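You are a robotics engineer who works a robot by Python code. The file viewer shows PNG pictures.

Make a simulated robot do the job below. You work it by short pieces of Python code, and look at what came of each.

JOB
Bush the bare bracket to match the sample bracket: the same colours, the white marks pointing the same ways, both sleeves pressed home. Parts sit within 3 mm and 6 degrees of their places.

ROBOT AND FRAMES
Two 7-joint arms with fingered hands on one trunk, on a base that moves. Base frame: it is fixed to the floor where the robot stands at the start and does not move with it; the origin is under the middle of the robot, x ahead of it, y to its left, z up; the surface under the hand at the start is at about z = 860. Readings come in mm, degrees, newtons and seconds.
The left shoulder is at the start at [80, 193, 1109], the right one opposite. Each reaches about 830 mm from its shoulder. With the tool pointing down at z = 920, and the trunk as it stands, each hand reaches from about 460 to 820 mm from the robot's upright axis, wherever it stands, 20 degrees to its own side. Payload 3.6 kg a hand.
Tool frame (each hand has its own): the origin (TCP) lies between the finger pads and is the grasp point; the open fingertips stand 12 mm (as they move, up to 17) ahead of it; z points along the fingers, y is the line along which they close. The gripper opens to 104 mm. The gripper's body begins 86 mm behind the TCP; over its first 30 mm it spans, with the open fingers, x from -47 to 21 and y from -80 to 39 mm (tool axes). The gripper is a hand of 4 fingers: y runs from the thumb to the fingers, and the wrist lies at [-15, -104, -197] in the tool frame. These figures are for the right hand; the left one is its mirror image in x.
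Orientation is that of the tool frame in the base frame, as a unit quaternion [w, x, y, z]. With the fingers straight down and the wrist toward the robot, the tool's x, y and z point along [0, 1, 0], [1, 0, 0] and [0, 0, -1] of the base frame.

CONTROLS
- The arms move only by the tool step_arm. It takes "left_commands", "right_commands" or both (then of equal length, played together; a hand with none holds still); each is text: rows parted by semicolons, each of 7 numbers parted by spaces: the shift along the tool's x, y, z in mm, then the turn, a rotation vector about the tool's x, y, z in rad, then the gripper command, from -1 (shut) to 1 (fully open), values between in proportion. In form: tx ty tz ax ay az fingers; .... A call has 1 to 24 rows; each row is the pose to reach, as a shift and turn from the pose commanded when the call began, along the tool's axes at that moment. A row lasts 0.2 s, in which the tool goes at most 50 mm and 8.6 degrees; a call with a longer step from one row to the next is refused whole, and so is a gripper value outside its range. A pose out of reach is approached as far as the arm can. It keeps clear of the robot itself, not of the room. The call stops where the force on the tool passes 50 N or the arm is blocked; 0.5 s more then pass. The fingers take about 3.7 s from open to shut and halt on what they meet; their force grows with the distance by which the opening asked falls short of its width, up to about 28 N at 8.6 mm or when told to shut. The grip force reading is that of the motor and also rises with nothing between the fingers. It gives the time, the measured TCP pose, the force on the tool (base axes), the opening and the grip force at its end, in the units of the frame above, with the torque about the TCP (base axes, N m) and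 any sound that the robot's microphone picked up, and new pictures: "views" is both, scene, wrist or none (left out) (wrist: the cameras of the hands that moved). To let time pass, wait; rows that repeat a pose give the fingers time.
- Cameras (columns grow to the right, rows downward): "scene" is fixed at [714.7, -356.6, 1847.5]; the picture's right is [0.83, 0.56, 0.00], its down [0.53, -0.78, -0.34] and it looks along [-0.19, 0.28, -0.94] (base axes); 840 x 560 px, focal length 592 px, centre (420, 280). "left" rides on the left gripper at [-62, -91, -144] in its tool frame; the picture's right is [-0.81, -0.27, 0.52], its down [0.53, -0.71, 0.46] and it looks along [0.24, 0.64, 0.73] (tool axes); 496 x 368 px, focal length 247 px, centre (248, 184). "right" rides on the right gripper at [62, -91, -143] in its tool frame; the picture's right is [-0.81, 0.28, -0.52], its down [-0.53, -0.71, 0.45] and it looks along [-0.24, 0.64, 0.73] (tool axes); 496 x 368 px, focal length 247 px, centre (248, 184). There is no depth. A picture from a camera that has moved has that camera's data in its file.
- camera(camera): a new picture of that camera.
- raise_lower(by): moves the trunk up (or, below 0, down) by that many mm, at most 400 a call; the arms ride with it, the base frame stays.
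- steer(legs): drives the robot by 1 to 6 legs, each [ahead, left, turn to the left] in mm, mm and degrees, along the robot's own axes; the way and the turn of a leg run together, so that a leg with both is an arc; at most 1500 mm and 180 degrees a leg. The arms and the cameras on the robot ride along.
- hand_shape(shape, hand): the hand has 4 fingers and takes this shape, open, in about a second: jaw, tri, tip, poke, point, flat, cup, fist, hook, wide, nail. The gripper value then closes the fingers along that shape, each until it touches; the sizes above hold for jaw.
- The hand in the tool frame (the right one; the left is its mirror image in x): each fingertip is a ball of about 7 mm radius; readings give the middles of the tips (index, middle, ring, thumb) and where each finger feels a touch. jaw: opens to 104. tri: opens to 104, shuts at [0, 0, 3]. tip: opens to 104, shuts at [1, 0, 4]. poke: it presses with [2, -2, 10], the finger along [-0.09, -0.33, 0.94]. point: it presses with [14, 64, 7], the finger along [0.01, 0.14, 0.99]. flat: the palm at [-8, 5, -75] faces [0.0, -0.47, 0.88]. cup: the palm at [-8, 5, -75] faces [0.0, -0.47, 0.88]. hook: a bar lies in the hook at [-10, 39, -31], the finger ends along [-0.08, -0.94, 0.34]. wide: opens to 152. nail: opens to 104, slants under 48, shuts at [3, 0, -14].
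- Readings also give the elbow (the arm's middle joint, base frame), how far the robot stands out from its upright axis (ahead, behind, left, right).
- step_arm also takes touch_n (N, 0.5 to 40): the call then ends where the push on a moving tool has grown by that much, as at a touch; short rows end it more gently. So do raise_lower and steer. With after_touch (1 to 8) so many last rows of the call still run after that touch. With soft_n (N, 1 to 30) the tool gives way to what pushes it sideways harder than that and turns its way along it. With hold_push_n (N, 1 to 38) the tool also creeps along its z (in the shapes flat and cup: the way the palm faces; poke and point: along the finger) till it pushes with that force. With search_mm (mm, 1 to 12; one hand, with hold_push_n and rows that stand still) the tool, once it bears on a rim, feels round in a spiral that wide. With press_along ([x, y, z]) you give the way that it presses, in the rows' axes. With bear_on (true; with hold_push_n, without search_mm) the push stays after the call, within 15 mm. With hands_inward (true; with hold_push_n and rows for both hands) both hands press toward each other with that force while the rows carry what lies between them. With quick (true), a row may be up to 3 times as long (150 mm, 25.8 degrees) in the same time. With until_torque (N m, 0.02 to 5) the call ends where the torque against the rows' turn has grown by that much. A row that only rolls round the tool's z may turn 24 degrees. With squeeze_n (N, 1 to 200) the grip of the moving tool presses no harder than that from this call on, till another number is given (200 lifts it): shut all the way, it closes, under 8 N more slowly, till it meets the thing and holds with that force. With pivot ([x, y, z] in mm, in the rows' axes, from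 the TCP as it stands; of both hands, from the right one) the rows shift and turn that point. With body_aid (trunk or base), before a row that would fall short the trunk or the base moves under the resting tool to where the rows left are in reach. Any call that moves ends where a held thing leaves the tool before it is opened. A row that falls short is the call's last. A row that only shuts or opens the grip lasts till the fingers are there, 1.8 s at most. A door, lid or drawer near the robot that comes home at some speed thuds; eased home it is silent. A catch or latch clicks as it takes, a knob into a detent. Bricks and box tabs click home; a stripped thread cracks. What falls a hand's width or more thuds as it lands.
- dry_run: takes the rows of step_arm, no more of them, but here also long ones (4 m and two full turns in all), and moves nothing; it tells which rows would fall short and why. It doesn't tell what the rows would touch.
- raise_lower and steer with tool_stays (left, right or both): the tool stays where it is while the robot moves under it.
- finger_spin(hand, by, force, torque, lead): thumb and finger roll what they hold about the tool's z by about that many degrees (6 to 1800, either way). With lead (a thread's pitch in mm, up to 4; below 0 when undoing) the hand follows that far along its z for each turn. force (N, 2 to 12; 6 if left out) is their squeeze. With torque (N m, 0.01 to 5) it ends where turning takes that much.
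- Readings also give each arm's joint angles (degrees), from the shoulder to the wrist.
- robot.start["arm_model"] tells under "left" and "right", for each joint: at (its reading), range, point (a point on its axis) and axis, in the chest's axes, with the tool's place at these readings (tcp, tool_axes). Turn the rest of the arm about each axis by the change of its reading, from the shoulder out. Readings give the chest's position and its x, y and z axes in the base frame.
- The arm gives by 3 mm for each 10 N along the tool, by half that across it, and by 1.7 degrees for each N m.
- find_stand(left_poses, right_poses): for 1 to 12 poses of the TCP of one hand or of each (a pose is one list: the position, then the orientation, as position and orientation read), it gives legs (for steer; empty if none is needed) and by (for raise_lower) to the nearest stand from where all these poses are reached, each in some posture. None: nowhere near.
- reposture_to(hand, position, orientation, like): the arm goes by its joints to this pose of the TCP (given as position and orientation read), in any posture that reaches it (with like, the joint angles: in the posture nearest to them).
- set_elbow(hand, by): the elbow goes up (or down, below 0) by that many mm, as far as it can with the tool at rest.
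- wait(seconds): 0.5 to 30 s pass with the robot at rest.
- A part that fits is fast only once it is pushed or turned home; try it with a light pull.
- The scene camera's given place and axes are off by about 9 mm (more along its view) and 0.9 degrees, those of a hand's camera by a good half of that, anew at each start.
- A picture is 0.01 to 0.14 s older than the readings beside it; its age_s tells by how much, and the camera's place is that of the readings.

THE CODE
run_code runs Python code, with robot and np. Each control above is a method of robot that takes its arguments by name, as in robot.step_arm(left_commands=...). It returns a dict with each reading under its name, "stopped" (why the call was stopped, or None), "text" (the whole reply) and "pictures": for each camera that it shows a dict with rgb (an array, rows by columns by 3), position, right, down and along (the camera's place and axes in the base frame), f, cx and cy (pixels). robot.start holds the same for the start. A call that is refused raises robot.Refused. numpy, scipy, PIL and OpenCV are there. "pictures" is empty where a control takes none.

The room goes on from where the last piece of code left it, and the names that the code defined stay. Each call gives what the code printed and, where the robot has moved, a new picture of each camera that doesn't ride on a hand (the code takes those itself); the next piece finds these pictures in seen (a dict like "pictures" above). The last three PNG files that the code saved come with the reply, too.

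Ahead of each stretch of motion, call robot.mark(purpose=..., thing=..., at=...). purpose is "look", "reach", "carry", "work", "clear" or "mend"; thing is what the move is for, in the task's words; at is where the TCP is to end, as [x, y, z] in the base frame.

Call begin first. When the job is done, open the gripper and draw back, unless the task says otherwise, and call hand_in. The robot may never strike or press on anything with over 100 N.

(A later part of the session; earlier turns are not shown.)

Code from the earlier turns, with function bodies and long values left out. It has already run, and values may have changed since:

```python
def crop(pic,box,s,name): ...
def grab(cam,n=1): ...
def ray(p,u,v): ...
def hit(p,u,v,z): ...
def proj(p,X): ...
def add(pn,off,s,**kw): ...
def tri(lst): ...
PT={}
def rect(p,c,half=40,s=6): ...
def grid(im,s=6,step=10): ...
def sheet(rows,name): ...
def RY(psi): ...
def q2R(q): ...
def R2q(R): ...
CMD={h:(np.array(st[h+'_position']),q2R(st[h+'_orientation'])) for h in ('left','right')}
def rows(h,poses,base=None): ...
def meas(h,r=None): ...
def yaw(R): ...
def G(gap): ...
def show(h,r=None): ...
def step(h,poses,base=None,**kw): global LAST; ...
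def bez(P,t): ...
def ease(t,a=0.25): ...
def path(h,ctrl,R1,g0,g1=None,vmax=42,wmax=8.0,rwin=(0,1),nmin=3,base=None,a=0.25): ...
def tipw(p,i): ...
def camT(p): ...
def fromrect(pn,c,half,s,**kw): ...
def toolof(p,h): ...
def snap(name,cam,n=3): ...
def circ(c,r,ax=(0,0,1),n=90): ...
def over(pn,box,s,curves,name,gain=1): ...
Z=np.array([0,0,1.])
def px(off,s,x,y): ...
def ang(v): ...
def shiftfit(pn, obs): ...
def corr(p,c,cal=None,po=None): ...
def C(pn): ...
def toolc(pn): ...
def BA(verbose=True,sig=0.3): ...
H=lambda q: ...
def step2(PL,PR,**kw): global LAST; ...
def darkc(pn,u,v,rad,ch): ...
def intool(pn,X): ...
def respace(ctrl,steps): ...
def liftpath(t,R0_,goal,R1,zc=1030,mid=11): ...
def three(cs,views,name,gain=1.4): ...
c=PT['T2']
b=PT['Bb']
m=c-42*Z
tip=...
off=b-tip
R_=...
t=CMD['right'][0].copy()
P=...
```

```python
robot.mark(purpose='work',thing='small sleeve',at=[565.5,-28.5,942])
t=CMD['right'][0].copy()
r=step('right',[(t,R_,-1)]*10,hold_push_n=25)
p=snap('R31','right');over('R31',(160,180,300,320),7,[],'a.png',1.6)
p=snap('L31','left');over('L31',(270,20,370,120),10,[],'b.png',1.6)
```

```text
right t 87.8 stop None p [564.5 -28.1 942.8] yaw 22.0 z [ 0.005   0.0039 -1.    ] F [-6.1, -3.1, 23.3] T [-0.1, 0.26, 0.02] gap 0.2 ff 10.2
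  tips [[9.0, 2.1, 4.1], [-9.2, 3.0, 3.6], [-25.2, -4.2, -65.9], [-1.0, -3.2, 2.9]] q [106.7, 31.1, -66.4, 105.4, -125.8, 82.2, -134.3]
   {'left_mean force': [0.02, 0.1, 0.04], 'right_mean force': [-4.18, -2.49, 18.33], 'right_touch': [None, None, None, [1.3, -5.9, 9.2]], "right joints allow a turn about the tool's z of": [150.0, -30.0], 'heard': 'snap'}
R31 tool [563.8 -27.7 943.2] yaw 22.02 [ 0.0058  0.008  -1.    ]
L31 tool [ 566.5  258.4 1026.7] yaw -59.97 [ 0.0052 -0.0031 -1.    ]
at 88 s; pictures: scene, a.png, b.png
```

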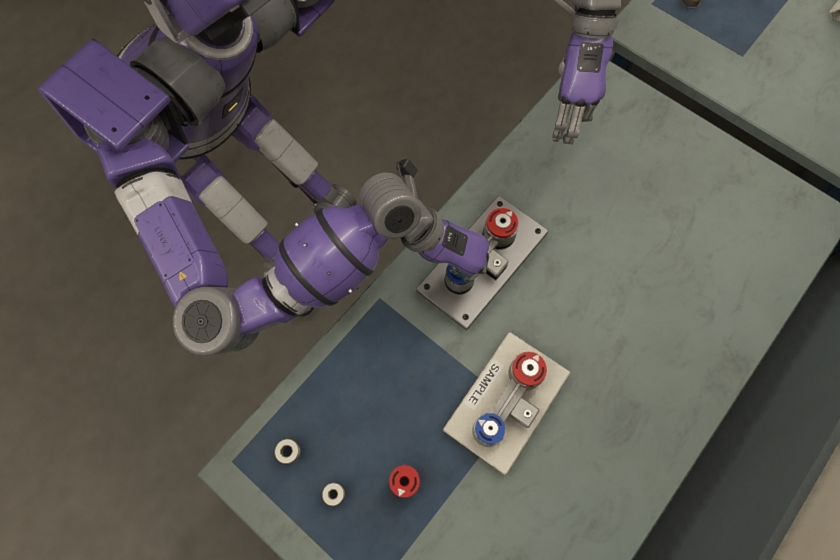

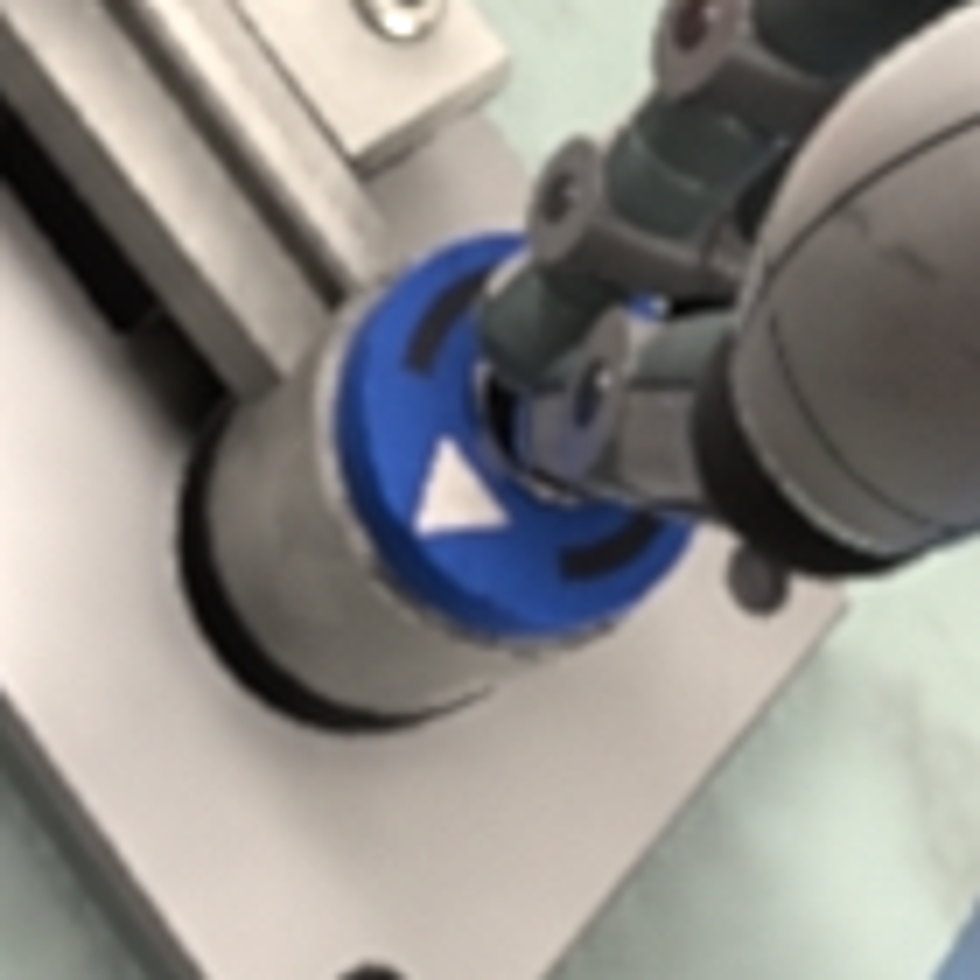

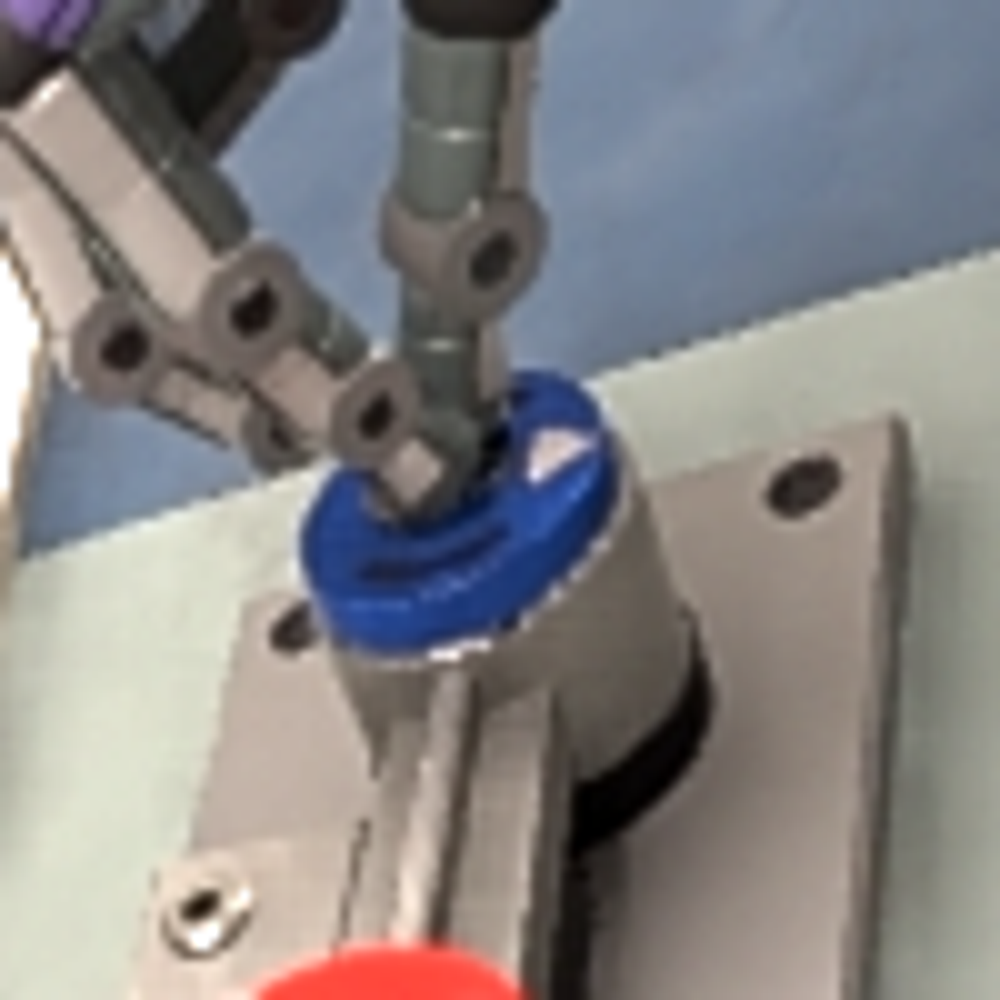

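```python
CMD['right']=(np.array([564,-29,929.]),R_)
robot.mark(purpose='clear',thing='bushed bracket',at=[530,-200,1060])
P=path('right',[[564,-29,1010],[560,-50,1050],[530,-200,1060]],RY(12),-1,nmin=17)
P=[(p_,R,-1 if i<3 else min(1,-1+2*(i-2)/12)) for i,(p_,R,g) in enumerate(P)]
print([p_[0].round(0).tolist() for p_ in P[:5]])
d=robot.dry_run(right_commands=rows('right',P));print(d['text'])
if 'every row' in d['text']:
    r=step('right',P)
    p=snap('R32','right');crop(p,(0,0,496,368),2.5,'a.png')
    p=snap('L32','left',5);over('L32',(205,25,375,195),6,[],'b.png',1.2)
    p=snap('S32','scene',8)
    sheet([[grid(rect(C('S32'),c,32,8),8) for c in cs] for cs in ([[574.8,86,926],[565.3,-29,926]],[PT['sred']-5*Z,PT['sblue']-5*Z])],'c.png')
```

```text
[[564.0, -29.0, 931.0], [564.0, -29.0, 938.0], [564.0, -29.0, 948.0], [564.0, -31.0, 962.0], [563.0, -33.0, 978.0]]
every row is in reach
right fingertips at the last pose, as now bent (base frame): [[531.0, -191.0, 1056.0], [536.0, -208.0, 1056.0], [533.0, -225.0, 1125.0], [527.0, -202.0, 1057.0]]
right t 91.7 stop None p [ 529.5 -199.2 1058.6] yaw 12.3 z [ 0.0059 -0.0022 -1.    ] F [0.1, 0.2, 0.5] T [0.0, 0.01, -0.06] gap 94.9 ff 0.0
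  tips [[8.6, 57.9, 2.9], [-7.8, 59.0, 3.7], [-25.3, -7.0, -55.7], [-0.1, -58.9, 1.5]] q [114.5, 54.7, -52.9, 112.9, -107.6, 92.6, -140.9]
   {"right joints allow a turn about the tool's z of": [160.0, -20.0]}
R32 tool [ 530.9 -199.9 1057.4] yaw 12.32 [ 0.0046 -0.001  -1.    ]
L32 tool [ 569.9  260.8 1023.9] yaw -59.99 [ 0.003  -0.0043 -1.    ]
at 92 s; pictures: scene, a.png, b.png, c.png
```

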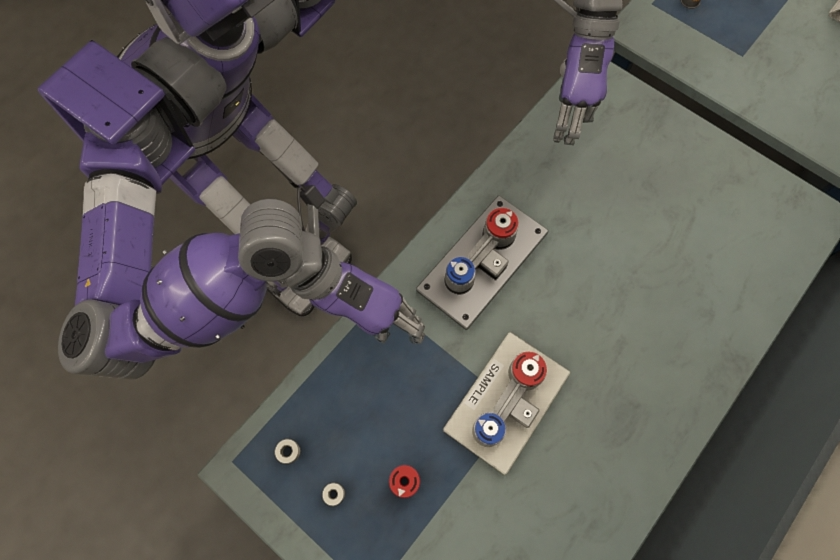

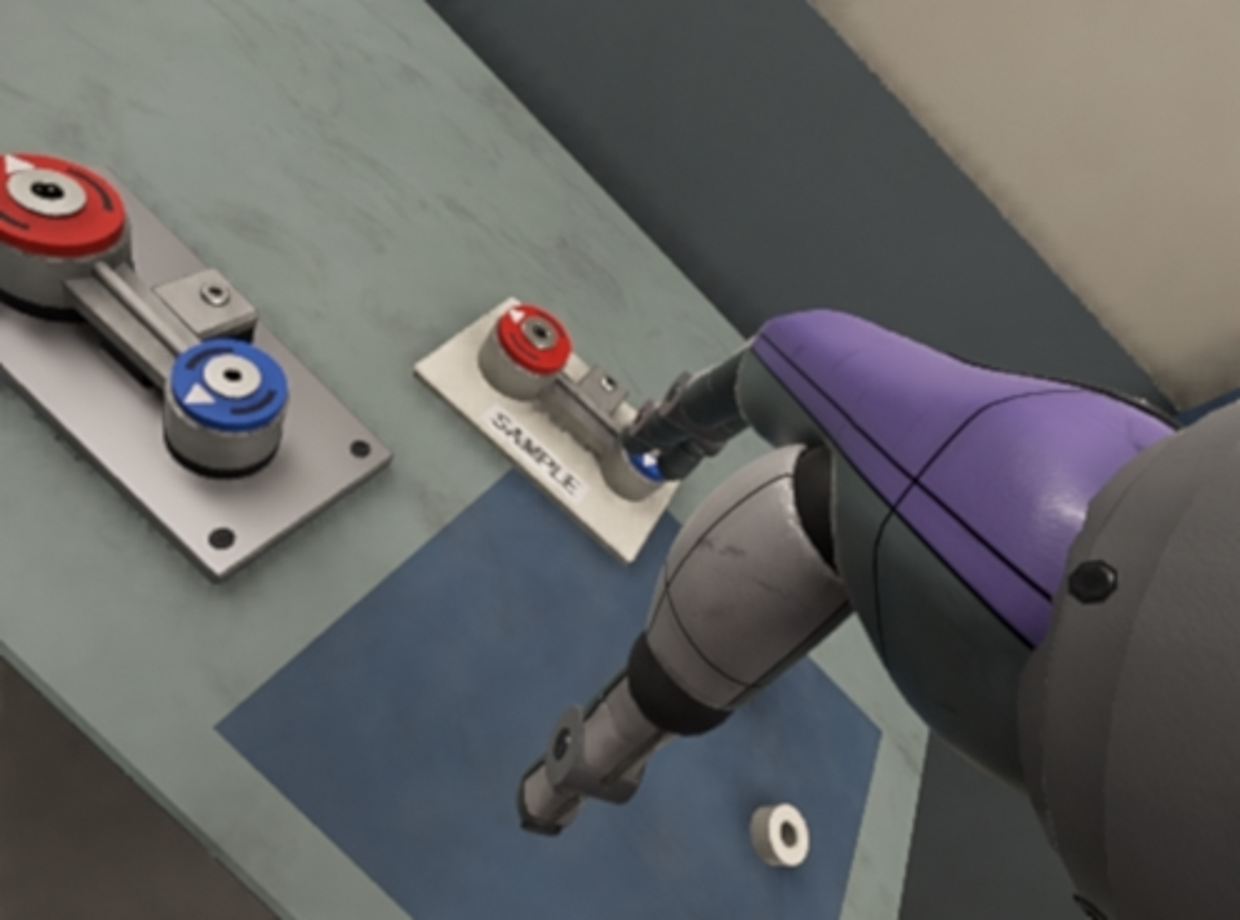

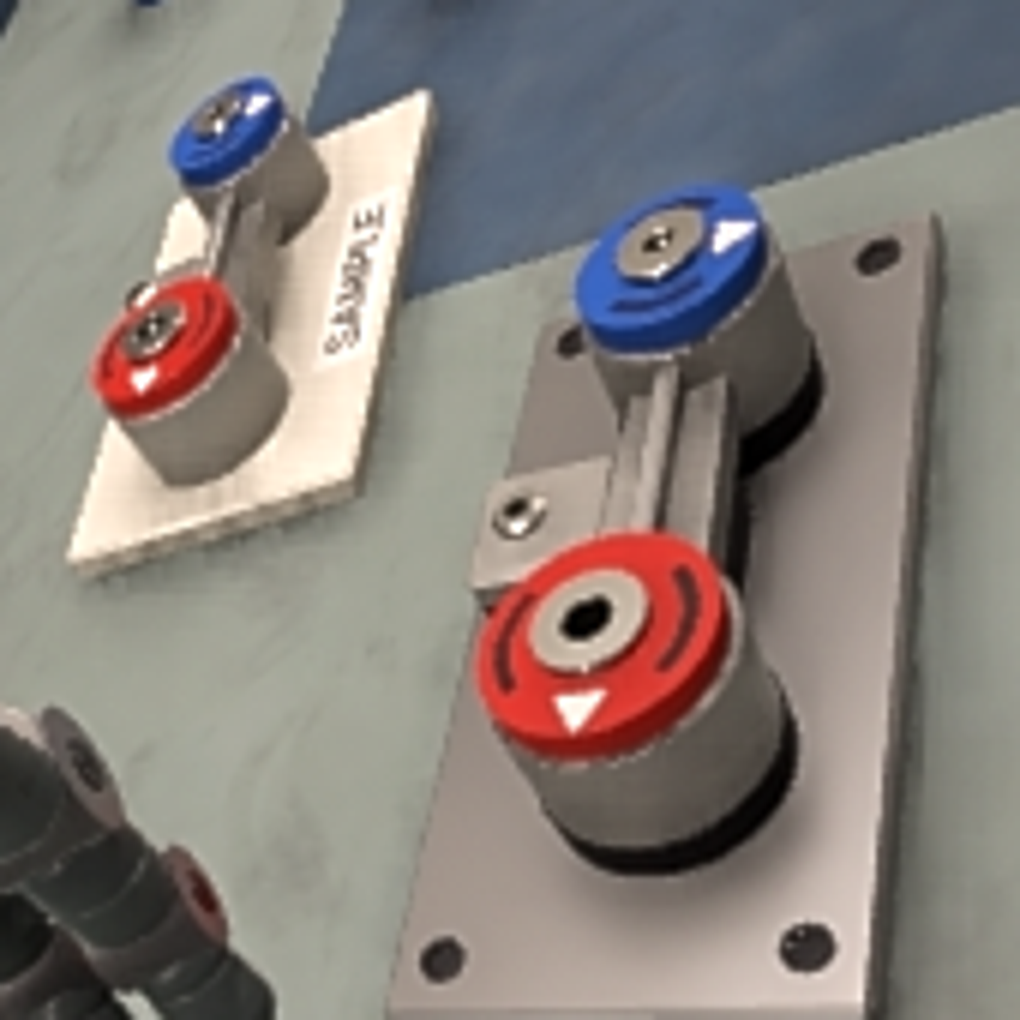

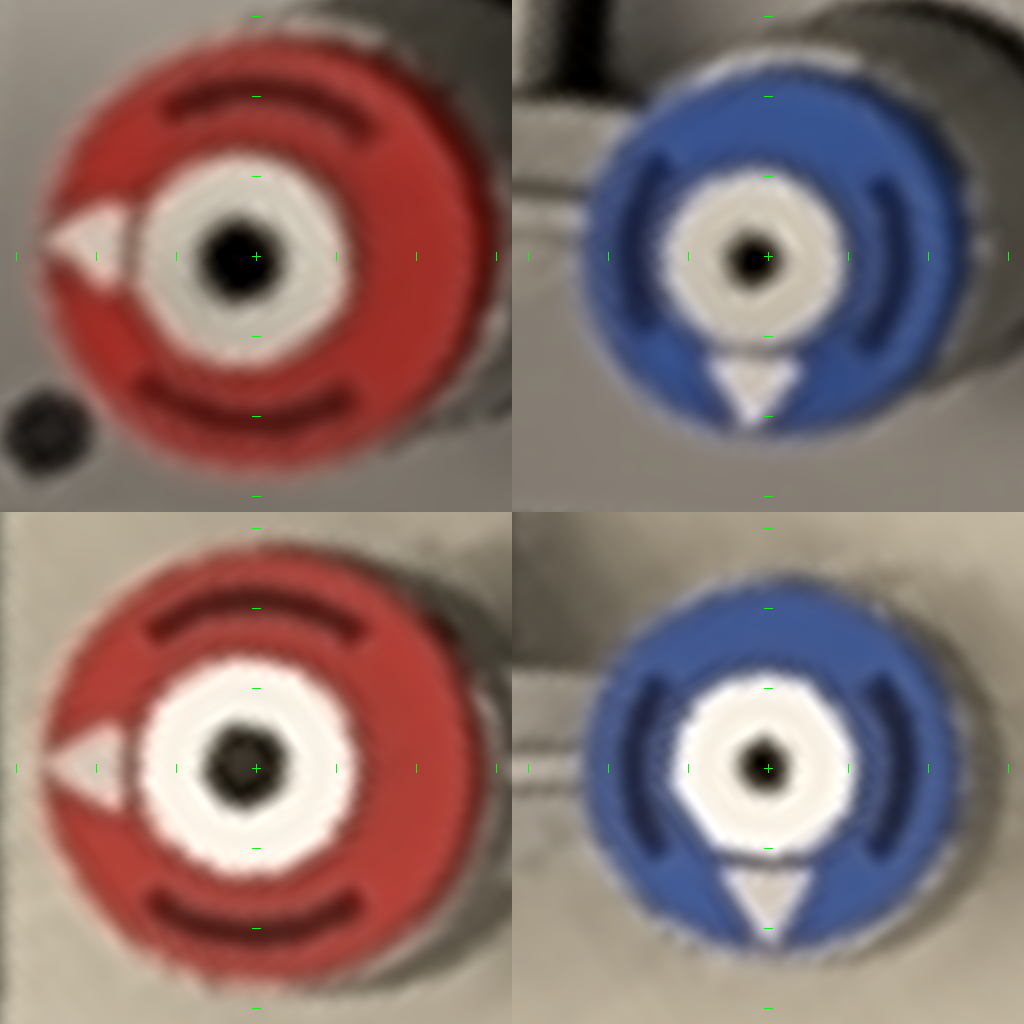

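```python
add('R32',(0,0),2.5,RS=(47,190),BS=(233,375),bolt=(216,292),sNR=(221,538),sFR=(360,448),mat=(215,727))
add('L32',(205,25),6,RS=(588,617),BS=(659,241),bolt=(516,511),sNR=(878,255),sNL=(807,946),sFL=(441,958))
fromrect('S32',[565.3,-29,926],32,8,BS=(751-512,259))
BA(('RS','BS','big','small'))
A=lambda dx,dy:np.degrees(np.arctan2(-dx,-dy))%360
ax=ang(PT['big']-PT['small']);sx=ang(PT['sred']-PT['sblue'])
print('red',A(42-256,240-258)-ax,'sample',A(42-256,765-768)-sx,'| blue',A(750-766,432-255)-ax,'sample',A(769-768,948-768)-sx)
```

```text
scene [ 2.76  0.72  0.71  0.17 -0.51 -0.69] [2.99 2.89 1.41 0.16 0.17 0.09]
left [ 0.48 -2.99 12.06  0.29  0.27 -0.37] [0.48 0.45 0.79 0.1  0.1  0.09]
right [ 0.61 -3.44 -8.47  0.47  0.36  0.24] [0.56 0.55 0.93 0.13 0.12 0.09]
L0 [ 0.24  0.39  0.8  -0.03  0.    0.09]
L1 [ 0.12  0.47 -0.58 -0.13 -0.05 -0.16]
L10 [-0.48  1.1   1.06  0.01  0.02  0.01]
L14 [-0.38 -0.01 -0.14 -0.03 -0.03 -0.02]
L17 [-0.43  0.5  -0.2  -0.03 -0.06 -0.04]
L2 [ 0.48  0.51 -0.1  -0.03  0.01 -0.02]
L27 [ 0.07 -0.01 -0.07  0.02  0.03 -0.  ]
L32 [ 0.26 -0.71 -0.11  0.06  0.04  0.02]
L4 [ 0.61 -0.94 -0.31  0.1   0.08  0.05]
R0 [ 0.17 -0.37 -0.05  0.1  -0.01 -0.14]
R14 [-0.61  0.27 -0.14 -0.05 -0.01  0.1 ]
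R15 [ 0.03 -0.32  0.06  0.02  0.   -0.  ]
R17 [ 0.95 -0.13  0.5   0.02  0.09 -0.  ]
R25 [ 0.94  0.13  0.31 -0.01  0.06  0.05]
R27 [-0.23 -0.05 -0.44 -0.01 -0.03  0.03]
R32 [ 0.24  0.02 -0.3   0.01  0.02 -0.02]
BS [565.8 -28.7 930.6] [0.6 0.5 0.8]
RS [574.9  86.1 930.7] [0.5 0.4 0.8]
big [574.7  85.8 915.5] [0.6 0.5 1. ]
small [565.6 -29.1 915.6] [0.6 0.5 1. ]
rms 0.1939860403460091 [(('L1', 'sFL'), array([0.2, 0.8])), (('R14', 'cNR'), array([ 0.2, -0.6])), (('R14', 'cFR'), array([0. , 0.7])), (('L14', 'cFL'), array([-0. ,  0.8]))]
known [array([-0.2, -1.1]), array([0.7, 0.1]), array([-0.3, -0.2]), array([-0.5, -0.1]), array([-2.1,  0.7]), array([0.1, 1.1]), array([-0.7, -0.7]), array([0.2, 0.2]), array([ 1.1, -0.2]), array([-0.2, -0.7])]
red -0.2996867612887826 sample -0.5919097004667293 | blue 89.34302615674592 sample 90.52955616279489
at 92 s; pictures: none, as the robot has not moved
```

Request:
hand_in()

```text
Handed in.
```

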